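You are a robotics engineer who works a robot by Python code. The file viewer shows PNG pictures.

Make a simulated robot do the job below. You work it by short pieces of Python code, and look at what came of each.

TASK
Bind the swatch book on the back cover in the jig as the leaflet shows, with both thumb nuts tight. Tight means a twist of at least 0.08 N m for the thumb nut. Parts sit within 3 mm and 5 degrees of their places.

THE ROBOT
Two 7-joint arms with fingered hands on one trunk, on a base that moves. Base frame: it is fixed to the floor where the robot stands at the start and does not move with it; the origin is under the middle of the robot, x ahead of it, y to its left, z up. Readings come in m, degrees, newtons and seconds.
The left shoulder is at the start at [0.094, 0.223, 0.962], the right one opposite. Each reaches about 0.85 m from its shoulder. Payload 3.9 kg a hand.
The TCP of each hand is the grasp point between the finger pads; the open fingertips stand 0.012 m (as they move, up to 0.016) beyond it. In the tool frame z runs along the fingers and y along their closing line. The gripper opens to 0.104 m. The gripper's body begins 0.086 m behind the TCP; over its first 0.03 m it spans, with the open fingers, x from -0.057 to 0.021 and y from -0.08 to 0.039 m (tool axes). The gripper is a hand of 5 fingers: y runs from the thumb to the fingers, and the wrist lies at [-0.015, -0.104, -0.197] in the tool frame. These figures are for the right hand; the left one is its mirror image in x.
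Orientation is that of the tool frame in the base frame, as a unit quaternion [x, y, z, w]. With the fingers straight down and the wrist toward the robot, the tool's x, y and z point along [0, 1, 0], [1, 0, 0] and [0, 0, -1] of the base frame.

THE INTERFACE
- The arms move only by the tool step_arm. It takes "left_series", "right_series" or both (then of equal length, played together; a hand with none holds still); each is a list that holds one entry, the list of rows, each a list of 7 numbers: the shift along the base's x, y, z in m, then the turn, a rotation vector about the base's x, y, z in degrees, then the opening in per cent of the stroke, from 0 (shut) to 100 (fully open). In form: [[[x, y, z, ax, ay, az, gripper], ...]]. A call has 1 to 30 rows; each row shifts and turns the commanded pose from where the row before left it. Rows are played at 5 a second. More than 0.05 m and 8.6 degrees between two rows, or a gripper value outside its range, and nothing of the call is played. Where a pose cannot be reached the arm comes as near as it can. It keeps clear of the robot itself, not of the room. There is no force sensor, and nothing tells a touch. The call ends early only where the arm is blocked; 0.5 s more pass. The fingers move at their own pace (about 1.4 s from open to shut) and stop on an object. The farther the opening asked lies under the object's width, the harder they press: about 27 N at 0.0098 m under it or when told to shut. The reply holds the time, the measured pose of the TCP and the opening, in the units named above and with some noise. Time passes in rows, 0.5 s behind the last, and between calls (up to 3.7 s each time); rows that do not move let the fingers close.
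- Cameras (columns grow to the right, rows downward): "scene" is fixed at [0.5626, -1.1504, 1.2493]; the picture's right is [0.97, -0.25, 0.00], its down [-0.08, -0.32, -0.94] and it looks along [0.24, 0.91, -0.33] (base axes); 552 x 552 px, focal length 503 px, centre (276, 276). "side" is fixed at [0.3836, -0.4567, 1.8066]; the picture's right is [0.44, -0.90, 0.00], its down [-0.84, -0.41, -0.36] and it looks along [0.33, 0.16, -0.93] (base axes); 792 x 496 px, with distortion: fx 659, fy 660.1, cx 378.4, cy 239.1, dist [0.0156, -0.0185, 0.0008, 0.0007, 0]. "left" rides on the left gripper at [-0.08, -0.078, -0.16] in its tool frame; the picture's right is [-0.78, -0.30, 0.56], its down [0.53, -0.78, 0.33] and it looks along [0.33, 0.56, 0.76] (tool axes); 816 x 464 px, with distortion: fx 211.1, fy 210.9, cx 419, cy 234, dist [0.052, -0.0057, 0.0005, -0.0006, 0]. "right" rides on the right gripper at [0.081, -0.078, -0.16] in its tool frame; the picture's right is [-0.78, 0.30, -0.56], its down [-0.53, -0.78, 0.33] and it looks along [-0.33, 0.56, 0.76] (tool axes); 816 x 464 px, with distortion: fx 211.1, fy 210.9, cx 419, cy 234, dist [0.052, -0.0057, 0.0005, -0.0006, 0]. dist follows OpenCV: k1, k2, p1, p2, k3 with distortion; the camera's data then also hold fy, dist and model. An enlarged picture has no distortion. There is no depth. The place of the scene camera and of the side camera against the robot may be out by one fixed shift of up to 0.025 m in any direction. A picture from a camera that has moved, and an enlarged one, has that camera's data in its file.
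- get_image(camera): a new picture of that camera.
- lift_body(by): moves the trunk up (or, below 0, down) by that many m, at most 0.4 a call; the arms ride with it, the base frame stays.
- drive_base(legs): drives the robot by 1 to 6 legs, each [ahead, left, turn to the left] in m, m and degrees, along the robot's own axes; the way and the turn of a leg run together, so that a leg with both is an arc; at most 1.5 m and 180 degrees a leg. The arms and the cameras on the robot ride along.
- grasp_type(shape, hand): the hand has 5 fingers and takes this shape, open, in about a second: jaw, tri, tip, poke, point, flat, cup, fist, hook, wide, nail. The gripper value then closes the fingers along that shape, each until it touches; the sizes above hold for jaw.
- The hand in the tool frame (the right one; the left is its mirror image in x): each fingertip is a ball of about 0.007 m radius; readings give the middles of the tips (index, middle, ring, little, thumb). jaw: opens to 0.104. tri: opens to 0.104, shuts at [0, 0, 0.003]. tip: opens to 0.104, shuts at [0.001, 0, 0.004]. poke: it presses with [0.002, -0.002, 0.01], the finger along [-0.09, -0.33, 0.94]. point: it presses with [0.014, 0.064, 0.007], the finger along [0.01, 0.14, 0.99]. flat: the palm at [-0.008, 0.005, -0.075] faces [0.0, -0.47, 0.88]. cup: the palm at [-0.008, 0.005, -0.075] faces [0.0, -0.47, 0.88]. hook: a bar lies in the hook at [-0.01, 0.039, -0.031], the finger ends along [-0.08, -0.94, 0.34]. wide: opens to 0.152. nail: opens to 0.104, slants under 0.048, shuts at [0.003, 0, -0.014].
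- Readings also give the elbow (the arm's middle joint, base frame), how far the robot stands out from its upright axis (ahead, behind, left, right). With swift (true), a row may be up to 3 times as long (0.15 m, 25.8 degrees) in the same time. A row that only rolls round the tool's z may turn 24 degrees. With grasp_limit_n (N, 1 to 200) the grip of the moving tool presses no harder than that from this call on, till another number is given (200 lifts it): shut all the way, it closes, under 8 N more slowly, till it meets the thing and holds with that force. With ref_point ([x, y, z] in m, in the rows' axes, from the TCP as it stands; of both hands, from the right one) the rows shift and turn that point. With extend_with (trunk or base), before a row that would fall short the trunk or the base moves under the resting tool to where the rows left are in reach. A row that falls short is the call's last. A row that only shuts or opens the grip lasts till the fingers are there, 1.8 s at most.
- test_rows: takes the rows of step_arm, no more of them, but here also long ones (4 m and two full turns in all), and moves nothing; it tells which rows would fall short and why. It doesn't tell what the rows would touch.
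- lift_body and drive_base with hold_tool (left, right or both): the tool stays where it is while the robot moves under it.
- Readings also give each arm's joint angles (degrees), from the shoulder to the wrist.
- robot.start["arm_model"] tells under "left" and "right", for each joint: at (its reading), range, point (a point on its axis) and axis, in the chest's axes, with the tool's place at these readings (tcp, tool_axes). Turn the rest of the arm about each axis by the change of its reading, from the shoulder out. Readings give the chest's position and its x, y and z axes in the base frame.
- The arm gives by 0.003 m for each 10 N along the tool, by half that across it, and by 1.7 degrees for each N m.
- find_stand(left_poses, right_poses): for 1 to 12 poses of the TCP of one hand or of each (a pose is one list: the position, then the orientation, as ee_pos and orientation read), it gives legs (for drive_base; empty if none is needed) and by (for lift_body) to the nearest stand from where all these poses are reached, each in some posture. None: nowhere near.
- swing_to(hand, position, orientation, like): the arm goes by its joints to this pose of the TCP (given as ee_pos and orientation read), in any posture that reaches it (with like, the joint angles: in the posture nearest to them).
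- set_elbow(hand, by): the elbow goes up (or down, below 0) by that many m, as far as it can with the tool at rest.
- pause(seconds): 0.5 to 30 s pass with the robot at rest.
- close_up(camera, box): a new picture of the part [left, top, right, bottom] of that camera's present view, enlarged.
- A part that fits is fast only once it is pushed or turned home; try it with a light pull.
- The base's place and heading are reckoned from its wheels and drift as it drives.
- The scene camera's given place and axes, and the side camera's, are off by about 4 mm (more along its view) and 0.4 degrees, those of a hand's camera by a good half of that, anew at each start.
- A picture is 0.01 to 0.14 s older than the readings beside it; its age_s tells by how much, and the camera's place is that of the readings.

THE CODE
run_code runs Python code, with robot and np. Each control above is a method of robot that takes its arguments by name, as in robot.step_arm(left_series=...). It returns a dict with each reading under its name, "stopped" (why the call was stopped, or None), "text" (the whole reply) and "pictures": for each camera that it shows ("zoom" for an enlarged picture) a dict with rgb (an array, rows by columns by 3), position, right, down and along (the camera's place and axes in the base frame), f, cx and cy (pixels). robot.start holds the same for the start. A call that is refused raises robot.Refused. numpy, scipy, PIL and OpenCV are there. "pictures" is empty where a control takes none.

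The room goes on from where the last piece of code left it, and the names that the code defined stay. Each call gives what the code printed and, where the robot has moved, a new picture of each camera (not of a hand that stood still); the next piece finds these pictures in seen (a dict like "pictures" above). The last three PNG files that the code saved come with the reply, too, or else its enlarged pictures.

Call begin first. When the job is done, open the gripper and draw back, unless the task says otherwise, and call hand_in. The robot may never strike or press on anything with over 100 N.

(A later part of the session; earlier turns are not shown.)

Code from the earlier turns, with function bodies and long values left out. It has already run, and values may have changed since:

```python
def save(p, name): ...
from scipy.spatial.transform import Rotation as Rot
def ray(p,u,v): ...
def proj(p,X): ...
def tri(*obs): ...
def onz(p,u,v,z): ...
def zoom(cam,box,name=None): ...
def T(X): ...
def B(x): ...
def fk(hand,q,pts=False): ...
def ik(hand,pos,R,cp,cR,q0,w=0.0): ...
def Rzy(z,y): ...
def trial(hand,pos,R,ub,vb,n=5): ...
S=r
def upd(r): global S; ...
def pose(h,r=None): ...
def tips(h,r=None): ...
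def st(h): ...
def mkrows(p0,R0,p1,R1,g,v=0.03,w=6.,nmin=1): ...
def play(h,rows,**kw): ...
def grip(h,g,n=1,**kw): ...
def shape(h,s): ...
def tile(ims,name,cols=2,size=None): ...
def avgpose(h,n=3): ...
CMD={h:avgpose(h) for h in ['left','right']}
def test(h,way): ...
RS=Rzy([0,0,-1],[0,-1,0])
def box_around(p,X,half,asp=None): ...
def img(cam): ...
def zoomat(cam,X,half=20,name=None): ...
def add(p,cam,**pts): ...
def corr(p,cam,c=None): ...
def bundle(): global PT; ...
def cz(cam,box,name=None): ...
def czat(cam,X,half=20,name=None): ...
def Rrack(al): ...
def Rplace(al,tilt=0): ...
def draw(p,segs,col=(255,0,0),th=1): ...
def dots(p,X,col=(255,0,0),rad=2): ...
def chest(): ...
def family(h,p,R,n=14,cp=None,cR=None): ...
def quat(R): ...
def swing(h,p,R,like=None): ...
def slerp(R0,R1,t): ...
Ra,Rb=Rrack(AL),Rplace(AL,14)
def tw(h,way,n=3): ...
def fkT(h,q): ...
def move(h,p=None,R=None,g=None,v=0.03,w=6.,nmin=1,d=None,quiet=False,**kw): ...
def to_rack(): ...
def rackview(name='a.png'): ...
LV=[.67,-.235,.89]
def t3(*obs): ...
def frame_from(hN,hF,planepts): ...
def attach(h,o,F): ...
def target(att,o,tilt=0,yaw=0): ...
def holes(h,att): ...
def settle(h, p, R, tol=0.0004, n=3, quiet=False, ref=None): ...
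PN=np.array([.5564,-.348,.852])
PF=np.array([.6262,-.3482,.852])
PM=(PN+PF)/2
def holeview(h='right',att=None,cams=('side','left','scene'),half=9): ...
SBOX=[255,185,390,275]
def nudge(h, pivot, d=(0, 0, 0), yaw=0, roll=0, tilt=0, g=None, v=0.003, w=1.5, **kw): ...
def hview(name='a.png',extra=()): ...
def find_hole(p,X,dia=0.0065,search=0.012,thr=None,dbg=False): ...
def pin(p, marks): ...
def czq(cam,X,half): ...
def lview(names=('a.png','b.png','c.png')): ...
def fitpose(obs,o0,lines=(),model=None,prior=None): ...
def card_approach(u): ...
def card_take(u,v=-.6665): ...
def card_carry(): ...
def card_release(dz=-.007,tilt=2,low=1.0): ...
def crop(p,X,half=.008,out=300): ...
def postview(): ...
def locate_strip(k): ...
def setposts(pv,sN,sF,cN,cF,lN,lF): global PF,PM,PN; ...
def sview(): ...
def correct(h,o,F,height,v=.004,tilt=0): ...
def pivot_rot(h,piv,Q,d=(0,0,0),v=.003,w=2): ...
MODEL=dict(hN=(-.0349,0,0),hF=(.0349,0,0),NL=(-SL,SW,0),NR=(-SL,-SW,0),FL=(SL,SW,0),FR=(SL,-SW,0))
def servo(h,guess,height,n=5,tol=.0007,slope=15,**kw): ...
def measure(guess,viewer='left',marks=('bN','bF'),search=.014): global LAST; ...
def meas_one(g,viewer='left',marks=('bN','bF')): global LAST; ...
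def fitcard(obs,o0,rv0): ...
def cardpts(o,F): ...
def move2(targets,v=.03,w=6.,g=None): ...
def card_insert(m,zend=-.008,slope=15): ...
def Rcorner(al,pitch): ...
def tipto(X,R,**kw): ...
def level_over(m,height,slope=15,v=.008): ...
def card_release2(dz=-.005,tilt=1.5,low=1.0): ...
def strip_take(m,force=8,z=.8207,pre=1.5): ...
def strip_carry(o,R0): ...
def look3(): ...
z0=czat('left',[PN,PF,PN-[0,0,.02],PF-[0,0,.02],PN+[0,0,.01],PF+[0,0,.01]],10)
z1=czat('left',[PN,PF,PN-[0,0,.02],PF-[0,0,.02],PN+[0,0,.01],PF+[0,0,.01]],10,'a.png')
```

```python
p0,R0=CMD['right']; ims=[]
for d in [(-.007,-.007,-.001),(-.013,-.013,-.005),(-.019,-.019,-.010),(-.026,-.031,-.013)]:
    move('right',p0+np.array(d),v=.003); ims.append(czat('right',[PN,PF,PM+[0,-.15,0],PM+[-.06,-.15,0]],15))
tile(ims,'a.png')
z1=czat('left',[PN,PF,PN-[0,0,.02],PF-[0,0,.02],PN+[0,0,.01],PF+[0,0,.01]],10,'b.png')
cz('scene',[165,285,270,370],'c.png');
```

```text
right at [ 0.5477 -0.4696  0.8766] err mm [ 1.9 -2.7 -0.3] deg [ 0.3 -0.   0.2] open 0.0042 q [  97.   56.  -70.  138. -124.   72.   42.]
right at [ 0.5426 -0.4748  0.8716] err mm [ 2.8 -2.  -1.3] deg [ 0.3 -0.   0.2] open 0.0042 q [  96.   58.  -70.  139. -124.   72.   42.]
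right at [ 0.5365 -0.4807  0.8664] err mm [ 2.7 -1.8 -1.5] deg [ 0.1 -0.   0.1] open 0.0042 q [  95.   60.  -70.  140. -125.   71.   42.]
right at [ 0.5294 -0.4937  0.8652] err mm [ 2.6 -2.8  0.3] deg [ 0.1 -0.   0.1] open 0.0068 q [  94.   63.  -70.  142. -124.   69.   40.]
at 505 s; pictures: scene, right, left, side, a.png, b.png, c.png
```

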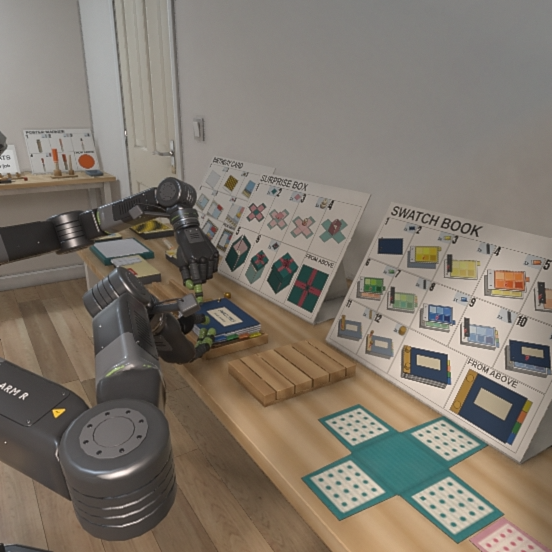

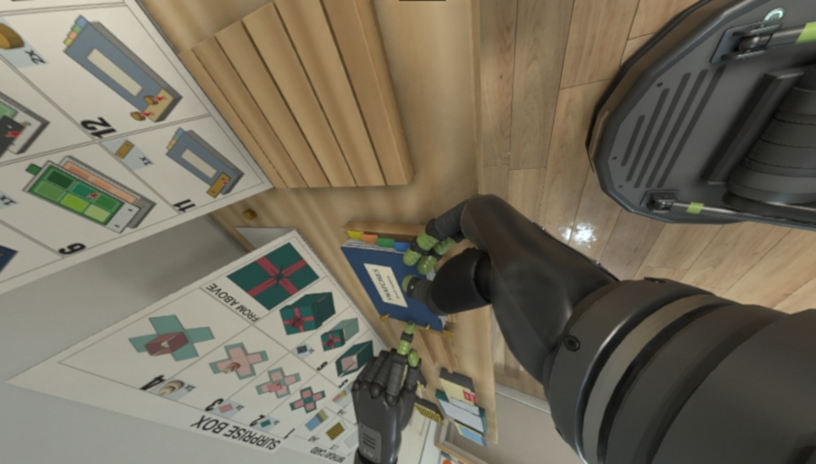

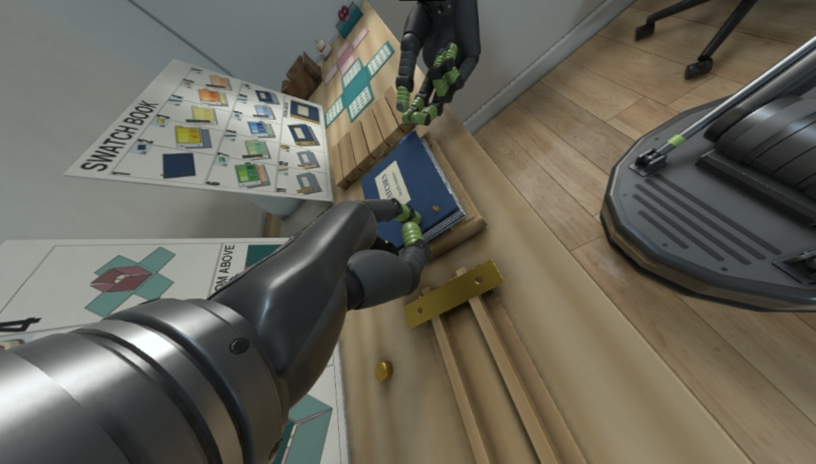

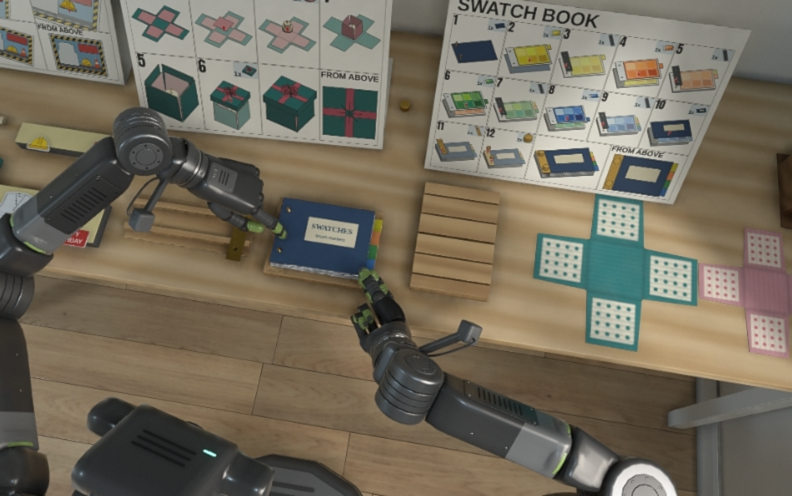

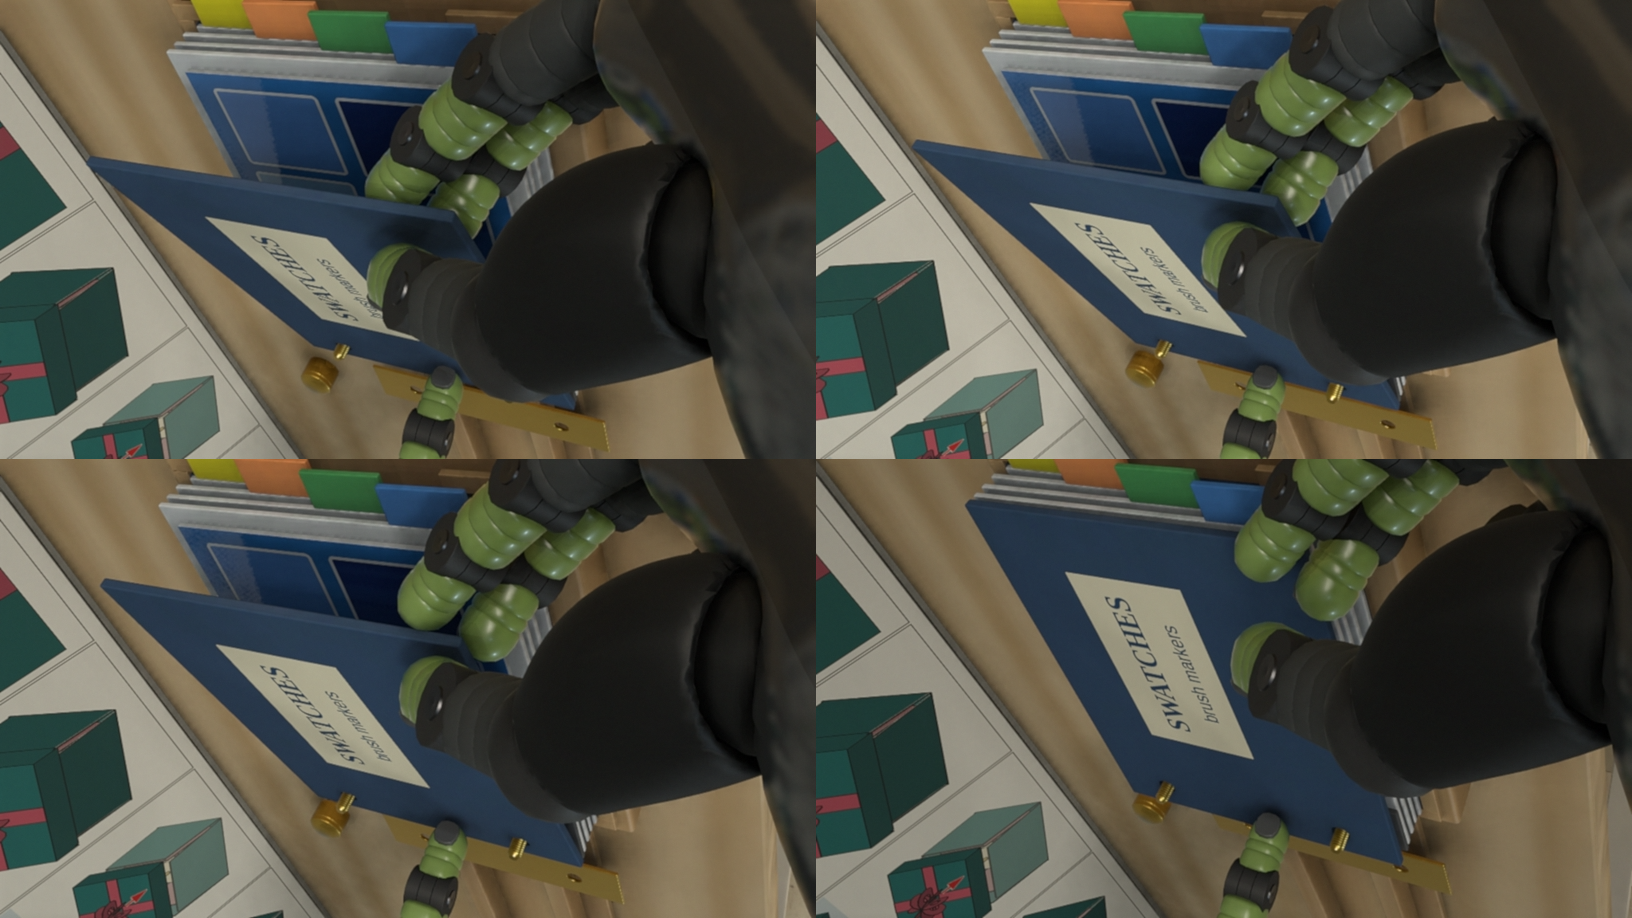

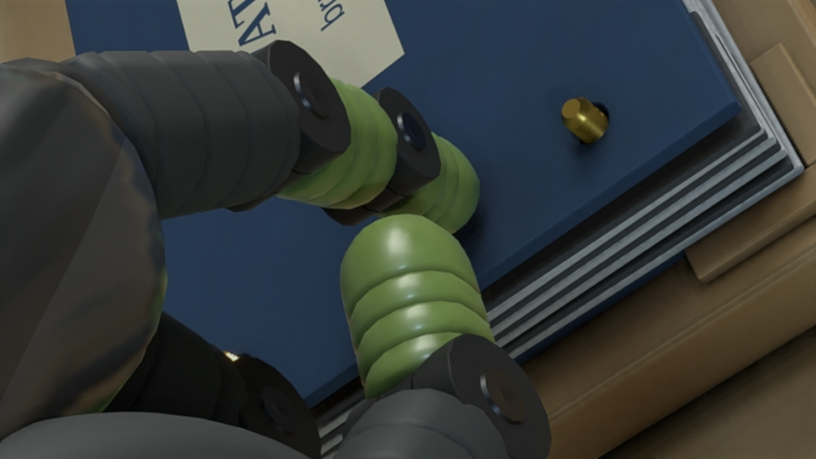

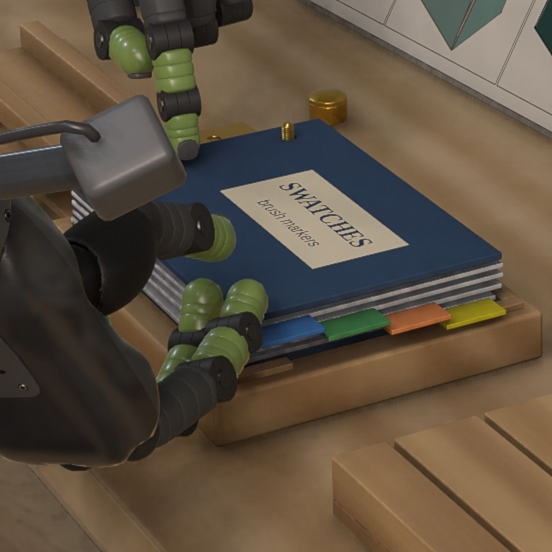

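```python
move('right',d=[0,-.012,.004],v=.006,quiet=True)
move('right',d=[0,-.005,.07],v=.02,quiet=True)
tipto([.580,-.351,.865],RS,v=.005)
z1=czat('left',[PN,PF,PN-[0,0,.02],PF-[0,0,.02],PN+[0,0,.01],PF+[0,0,.01]],10,'b.png')
move('right',[.55,-.50,1.02],slerp(CMD['right'][1],Ra,.5),w=7,quiet=True)
move('right',[.56,-.60,1.04],Ra,w=7,quiet=True)
move('right',[.60,-.64,.96],Ra,g=12)
czat('right',[PN+[-.022,.015,0],PN+[-.022,-.015,0],PF+[.022,.015,0.01],PF+[.022,-.015,0],PN-[0,0,.02]],4,'a.png')
cz('scene',[165,285,270,370],'c.png');
```

```text
left at [ 0.5946 -0.2883  0.8709] err mm [ 0.6 -1.3 -1.1] deg [-0.1  0.1  0. ] open 0.0959 q [105.  30. -66.  80. 108. -83. -38.]
right at [ 0.6042 -0.6435  0.9579] err mm [ 4.2 -3.5 -2.1] deg [-0.1 -0.2  0.2] open 0.013 q [  87.   74.  -53.   93.  -51.   50. -150.]
at 515 s; pictures: scene, right, left, side, b.png, a.png, c.png
```

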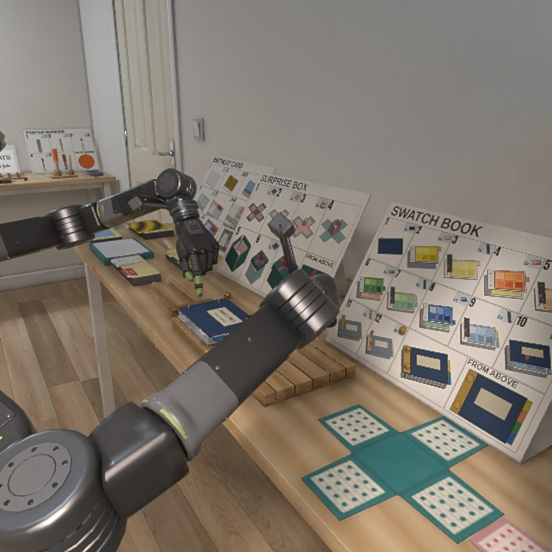

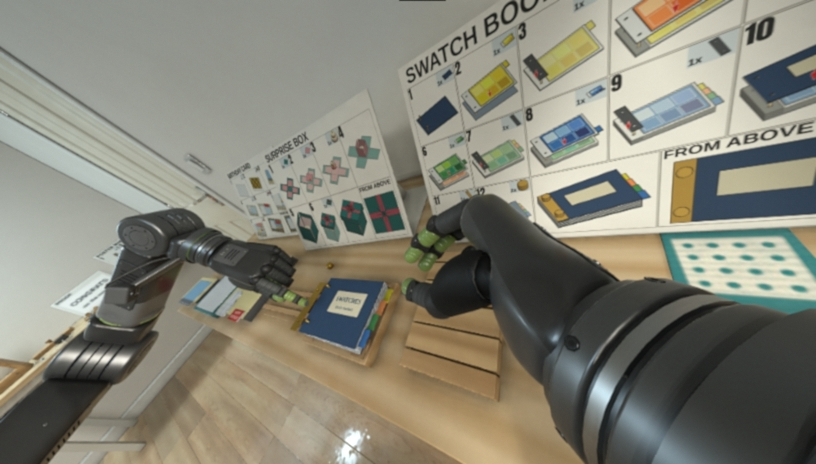

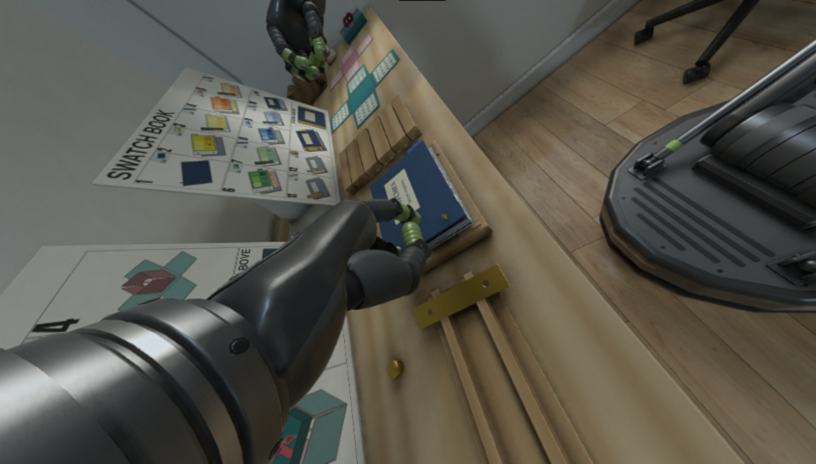

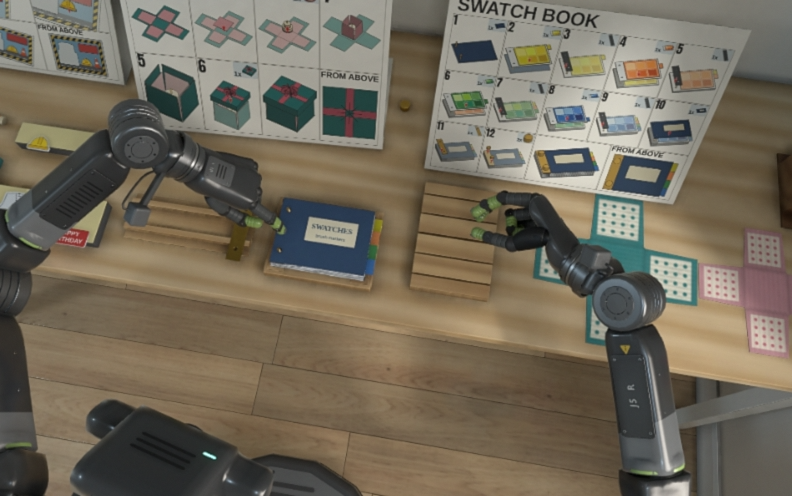

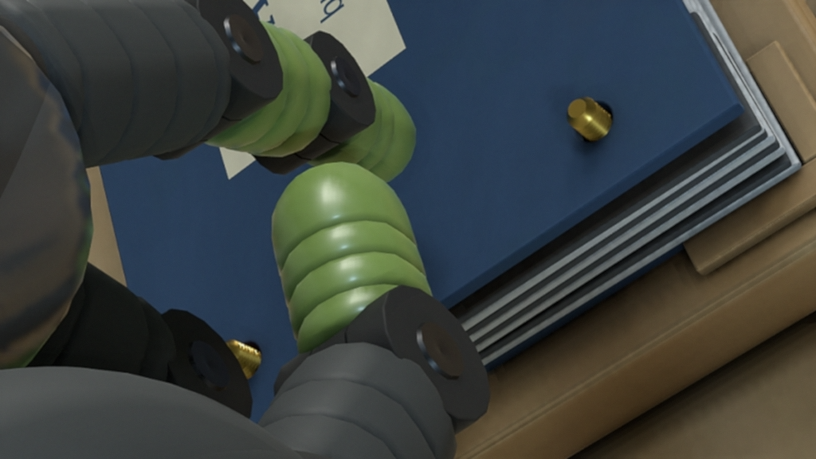

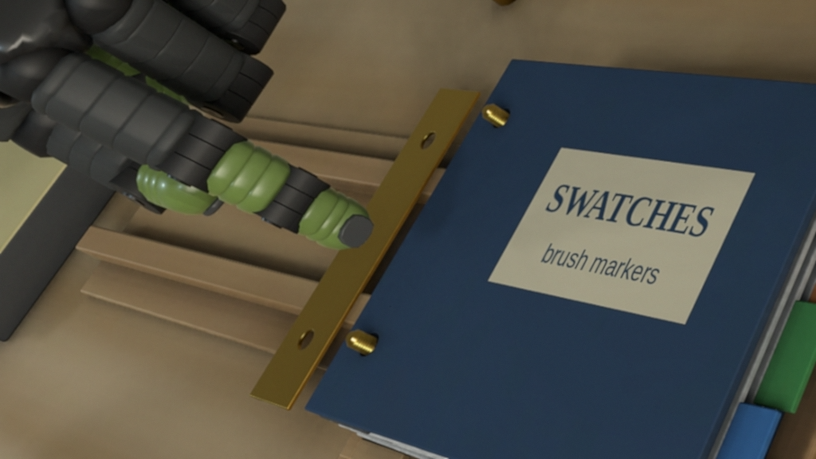

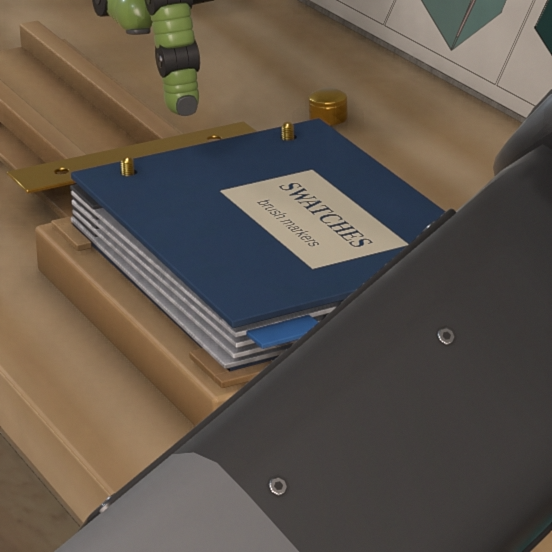

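```python
tipto([.588,-.356,.848],RS,v=.008)
ims=[]
for X in ([.588,-.356,.8435],[.588,-.3545,.8425],[.588,-.3535,.8415]):
    tipto(X,RS,v=.002); print(S['left_fingertips'][0])
    ims+=[czat('left',[PN,PN+[.035,.012,0],PN-[.02,.012,0.02]],4)]
tipto([.588,-.3535,.85],RS,v=.004)
ims+=[czat('left',[PN,PN+[.035,.012,0],PN-[.02,.012,0.02]],4)]
tile(ims,'a.png'); cz('scene',[165,285,270,370],'c.png');
```

```text
left at [ 0.6022 -0.2922  0.8552] err mm [ 0.2 -0.2  0.2] deg [-0.1  0.   0. ] open 0.0959 q [103.  29. -67.  79. 106. -82. -40.]
left at [ 0.6024 -0.2922  0.8499] err mm [ 0.4 -0.2 -0.6] deg [0.  0.1 0. ] open 0.0 q [102.  29. -67.  79. 106. -81. -40.]
[-0.0137, 0.0633, 0.0005]
left at [ 0.6025 -0.2919  0.85  ] err mm [ 0.5 -1.4  0.5] deg [-0.1  0.1  0. ] open 0.0 q [102.  29. -67.  79. 106. -81. -40.]
[-0.0137, 0.0633, 0.0005]
left at [ 0.6019 -0.289   0.8501] err mm [-0.1  0.5  1.6] deg [-0.1  0.   0.2] open 0.0 q [102.  30. -67.  79. 106. -81. -40.]
[-0.0137, 0.0633, 0.0005]
left at [ 0.6018 -0.2895  0.8572] err mm [-0.2  0.   0.2] deg [-0.1  0.   0. ] open 0.0 q [103.  29. -66.  78. 106. -82. -40.]
at 520 s; pictures: scene, left, side, a.png, c.png
```

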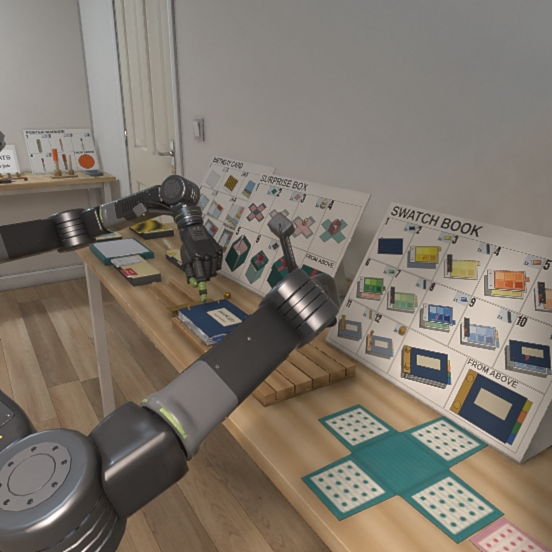

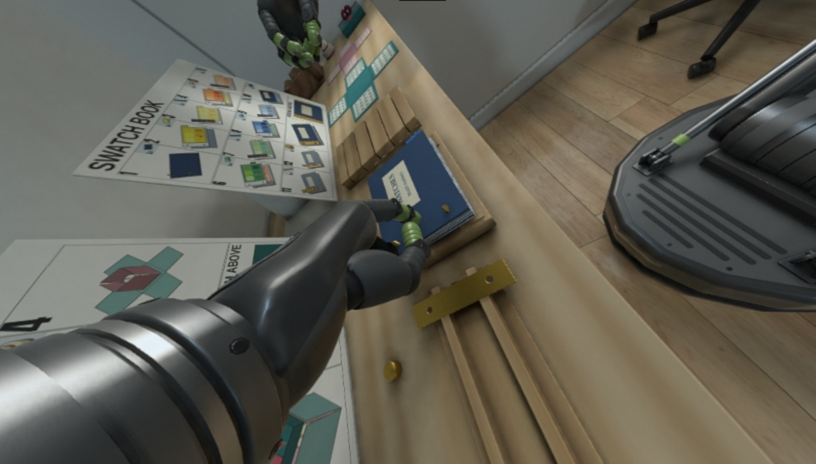

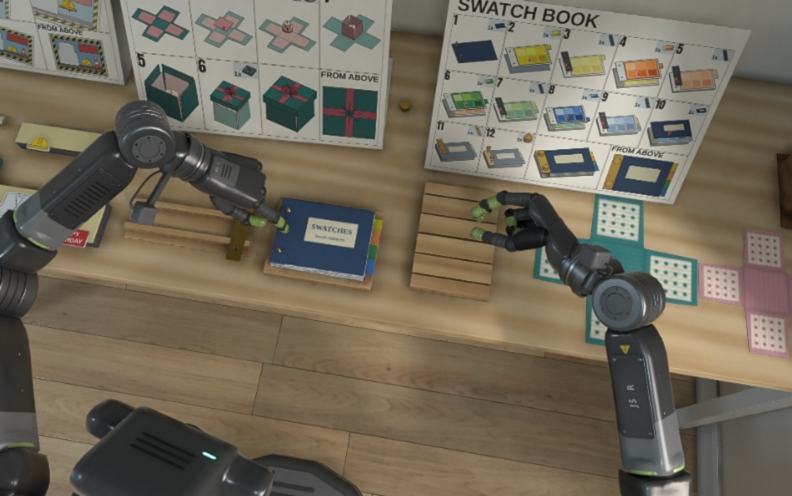

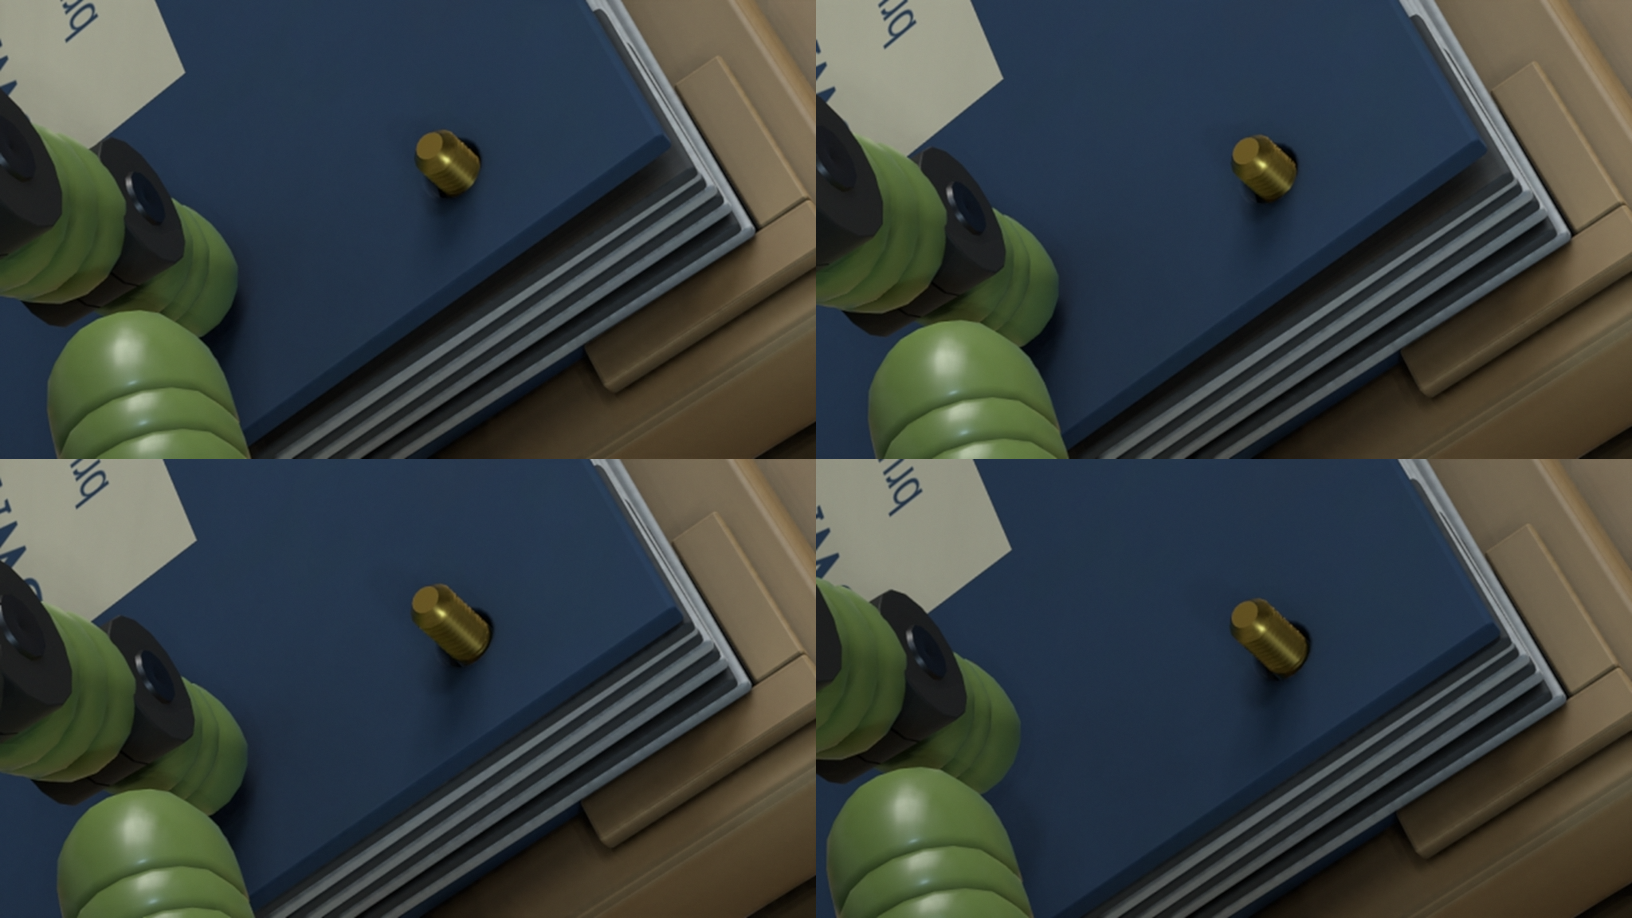

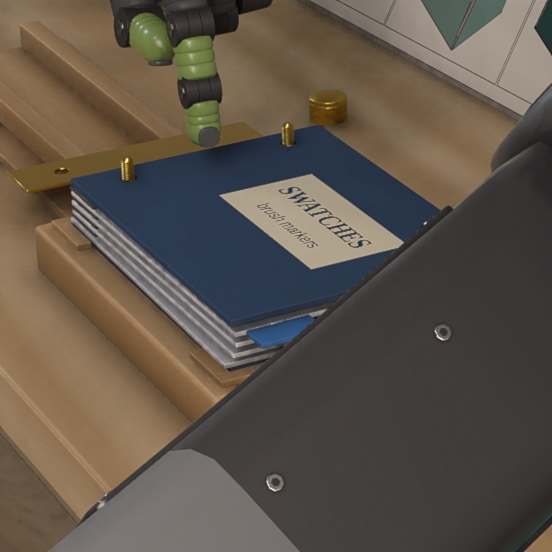

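```python
move('right',[.64,-.74,.96],Ra,g=12,quiet=True)
tipto([.60,-.33,.90],RS,quiet=True)
shape('left','tri')
move('left',LV,RS,g=29)
pv=postview()
mb=locate_strip('b')
czat('left',[PN,PF,PN-[0.02,-.012,.03],PF+[.02,.012,-.03],PN+[0,0,.01],PF+[0,0,.01],PT['bN']+[-.02,.012,0],PT['bF']+[.02,.012,0]],3,'b.png'); cz('side',SBOX,'c.png');
```

```text
left at [ 0.6697 -0.2353  0.8897] err mm [-0.3 -0.3 -0.3] deg [-0.2  0.1  0. ] open 0.036 q [110.  23. -65.  52. 108. -92. -56.]
  N [  0.5  75.6 -32.3] F [  0.6  75.4 -32.4] len 69.7 res [0.0, 0.0001]
[array([ 0.5568, -0.2723,  0.8187]), array([ 0.6265, -0.2725,  0.8189])]
at 524 s; pictures: scene, right, left, side, a.png, b.png, c.png
```

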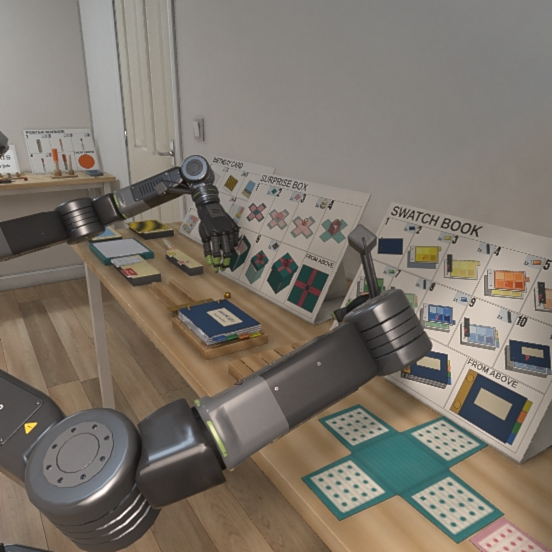

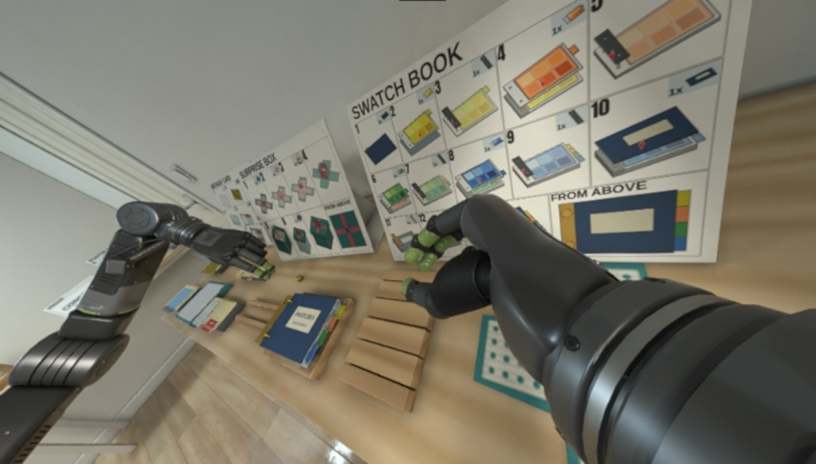

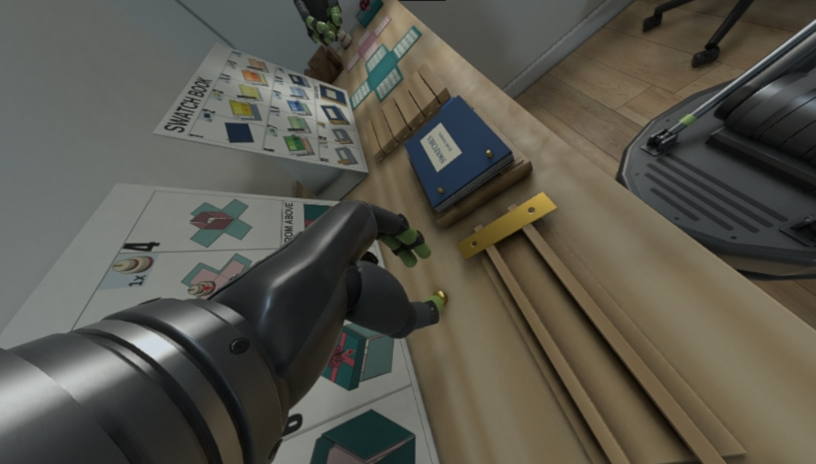

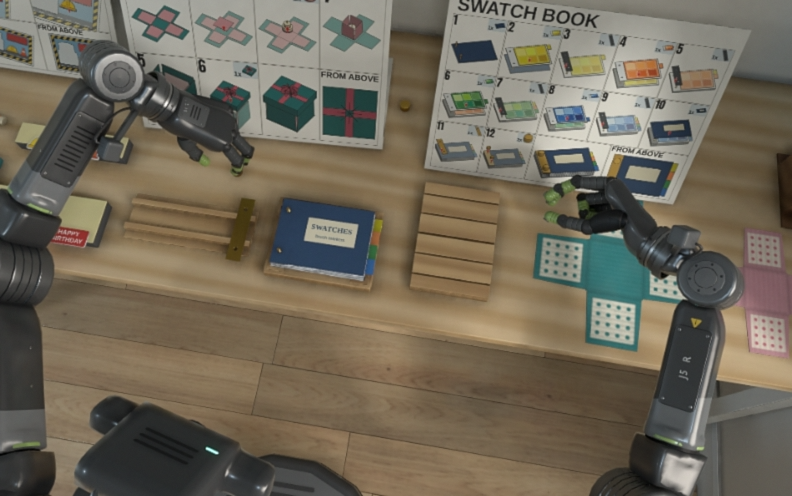

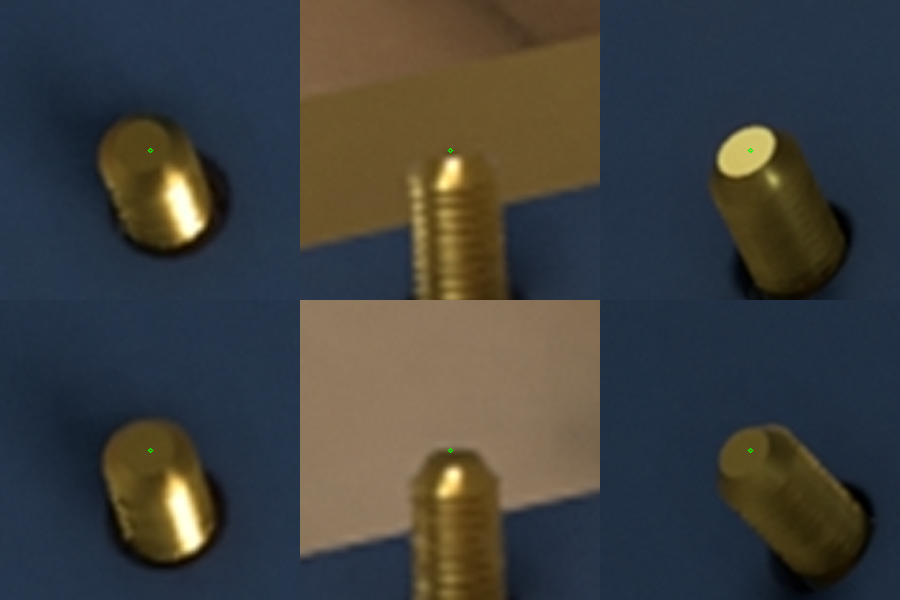

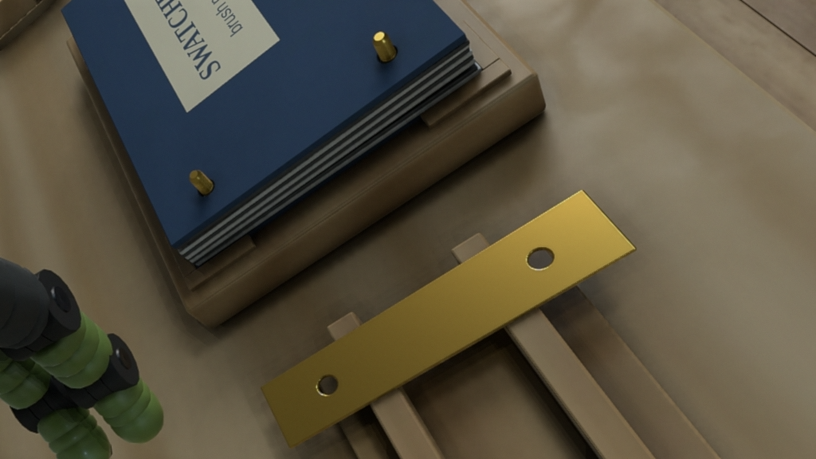

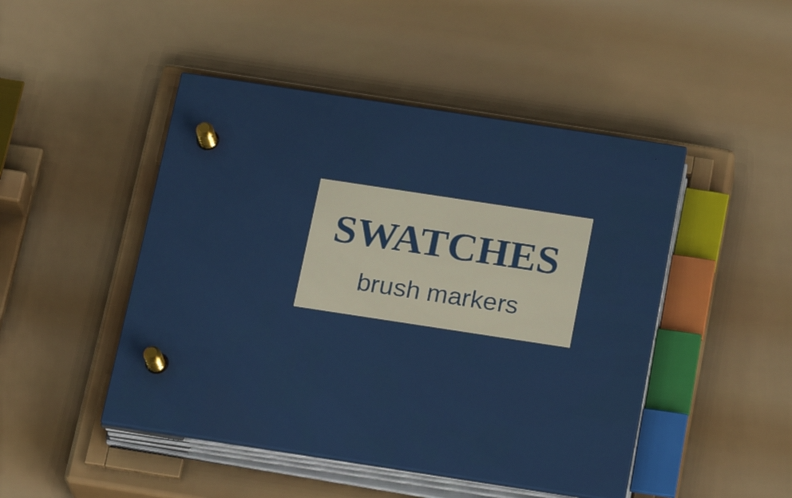

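```python
setposts(pv,(141,146),(142,151),(153,157),(153,153),(146,152),(145,151))
zb=czat('left',[PT['bN']+[-.02,.012,0],PT['bF']+[.02,.012,0],PT['bN']+[-.02,-.012,0],PT['bF']+[.02,-.012,0]],3,'a.png')
zs=czat('side',[PT['bN']+[-.02,.012,0],PT['bF']+[.02,.012,0],PT['bN']+[-.02,-.012,0],PT['bF']+[.02,-.012,0]],3,'b.png')
print(MODEL)
```

```text
(array([ 0.5565, -0.3476,  0.8507]), [0.0004, 0.0003, 0.0003]) (array([ 0.6261, -0.3478,  0.8513]), [0.0003, 0.0002, 0.0003])
{'hN': (-0.0349, 0, 0), 'hF': (0.0349, 0, 0), 'NL': (-0.0544, 0.0117, 0), 'NR': (-0.0544, -0.0117, 0), 'FL': (0.0544, 0.0117, 0), 'FR': (0.0544, -0.0117, 0)}
at 524 s; pictures: a.png, b.png
```

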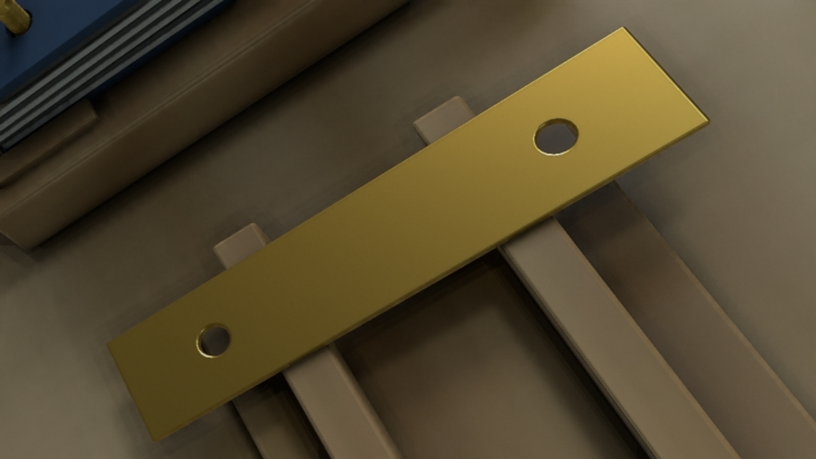

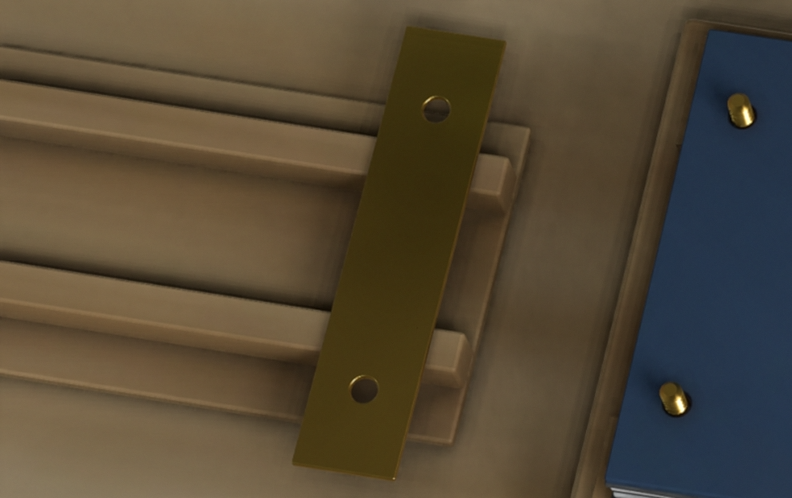

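```python
for nm,uv in (('NL',(293,463)),('NR',(394,478)),('FL',(407,27)),('FR',(505,41)),('hN',(364,388)),('hF',(436,108))):
    print(nm,T(onz(zs,*uv,.8188)))
o,R0=strip_take(mb)
```

```text
NL [ 0.5369 -0.261   0.8188]
NR [ 0.537  -0.2841  0.8188]
FL [ 0.6454 -0.2613  0.8188]
FR [ 0.6455 -0.2845  0.8188]
hN [ 0.5569 -0.2725  0.8188]
hF [ 0.6265 -0.2726  0.8188]
left at [ 0.5933 -0.2711  0.8349] err mm [ 1.6 -0.7 -0.1] deg [-0.1  0.1  0.1] open 0.0289 q [100.  34. -66.  83. 107. -80. -41.]
left at [ 0.5914 -0.2698  0.8213] err mm [-0.3  0.6  0.6] deg [-0.1  0.1  0.1] open 0.0289 q [ 98.  35. -66.  84. 106. -79. -42.]
0.0213 [[-0.0082, 0.0162, 0.0038], [0.0089, 0.0176, 0.0032], [0.0249, -0.0071, -0.061], [0.0352, -0.0075, -0.0655], [0.0001, -0.0181, 0.0035]]
0.0201 [[-0.0082, 0.0162, 0.0038], [0.0089, 0.0176, 0.0032], [0.0246, -0.0039, -0.0668], [0.0376, -0.0053, -0.0693], [0.0001, -0.0181, 0.0035]]
at 531 s; pictures: scene, left, side, a.png
```

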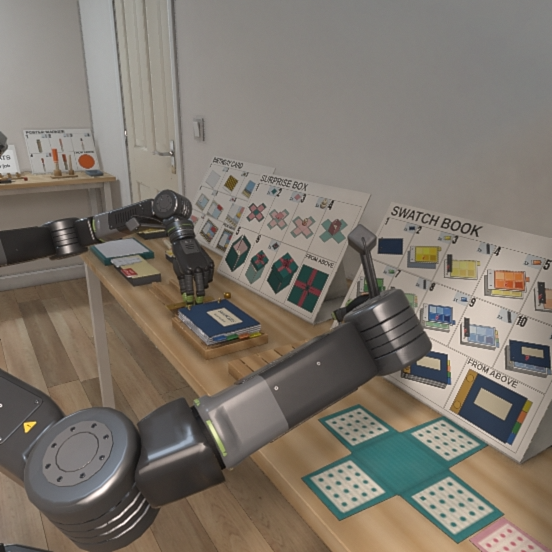

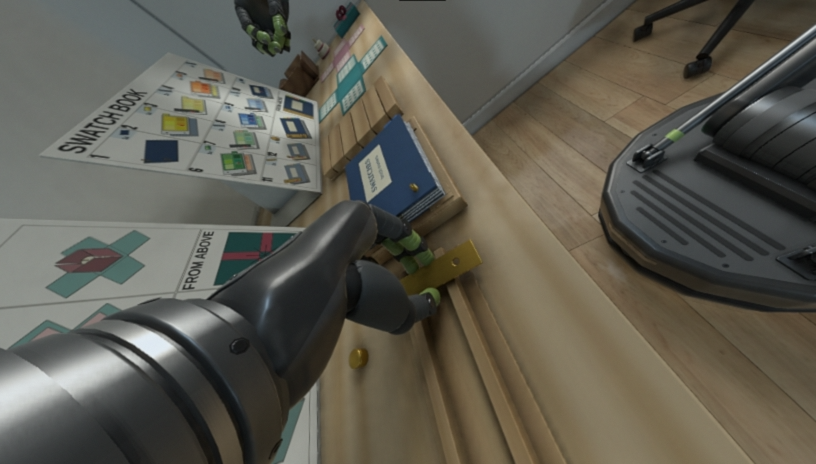

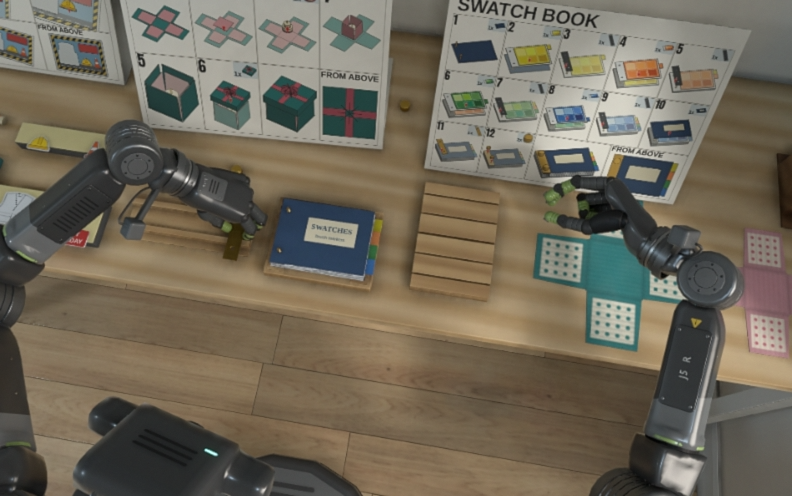

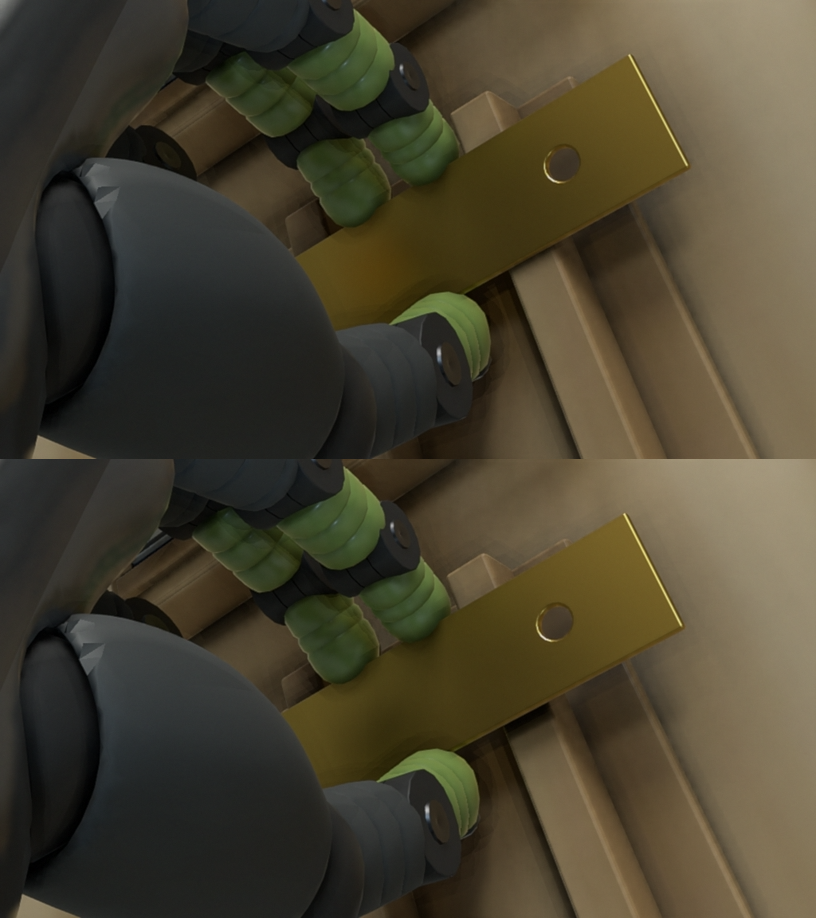

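```python
R6=Rot.from_rotvec([-np.radians(6),0,0]).as_matrix()@R0
move('left',d=[0,0,.016],v=.005,quiet=True)
move('left',[o[0],o[1],.885],v=.015,quiet=True)
move('left',[PM[0],PM[1],.885],R6,v=.02,quiet=True)
move('left',[PM[0]-.001,PM[1],.863],R6,v=.006)
print(S['left_opening'],S['left_fingertips'])
L_,Sd,Sc,Rr=sview()
```

```text
left at [ 0.5895 -0.3483  0.8632] err mm [-0.8 -0.6  0.2] deg [-0.2 -0.  -0.1] open 0.0201 q [101.  26. -64.  82. 106. -75. -36.]
0.0201 [[-0.0082, 0.0162, 0.0038], [0.0089, 0.0176, 0.0032], [0.0246, -0.0039, -0.0668], [0.0376, -0.0053, -0.0693], [-0.0012, -0.0173, 0.0029]]
at 535 s; pictures: scene, left, side, a.png, b.png, c.png
```

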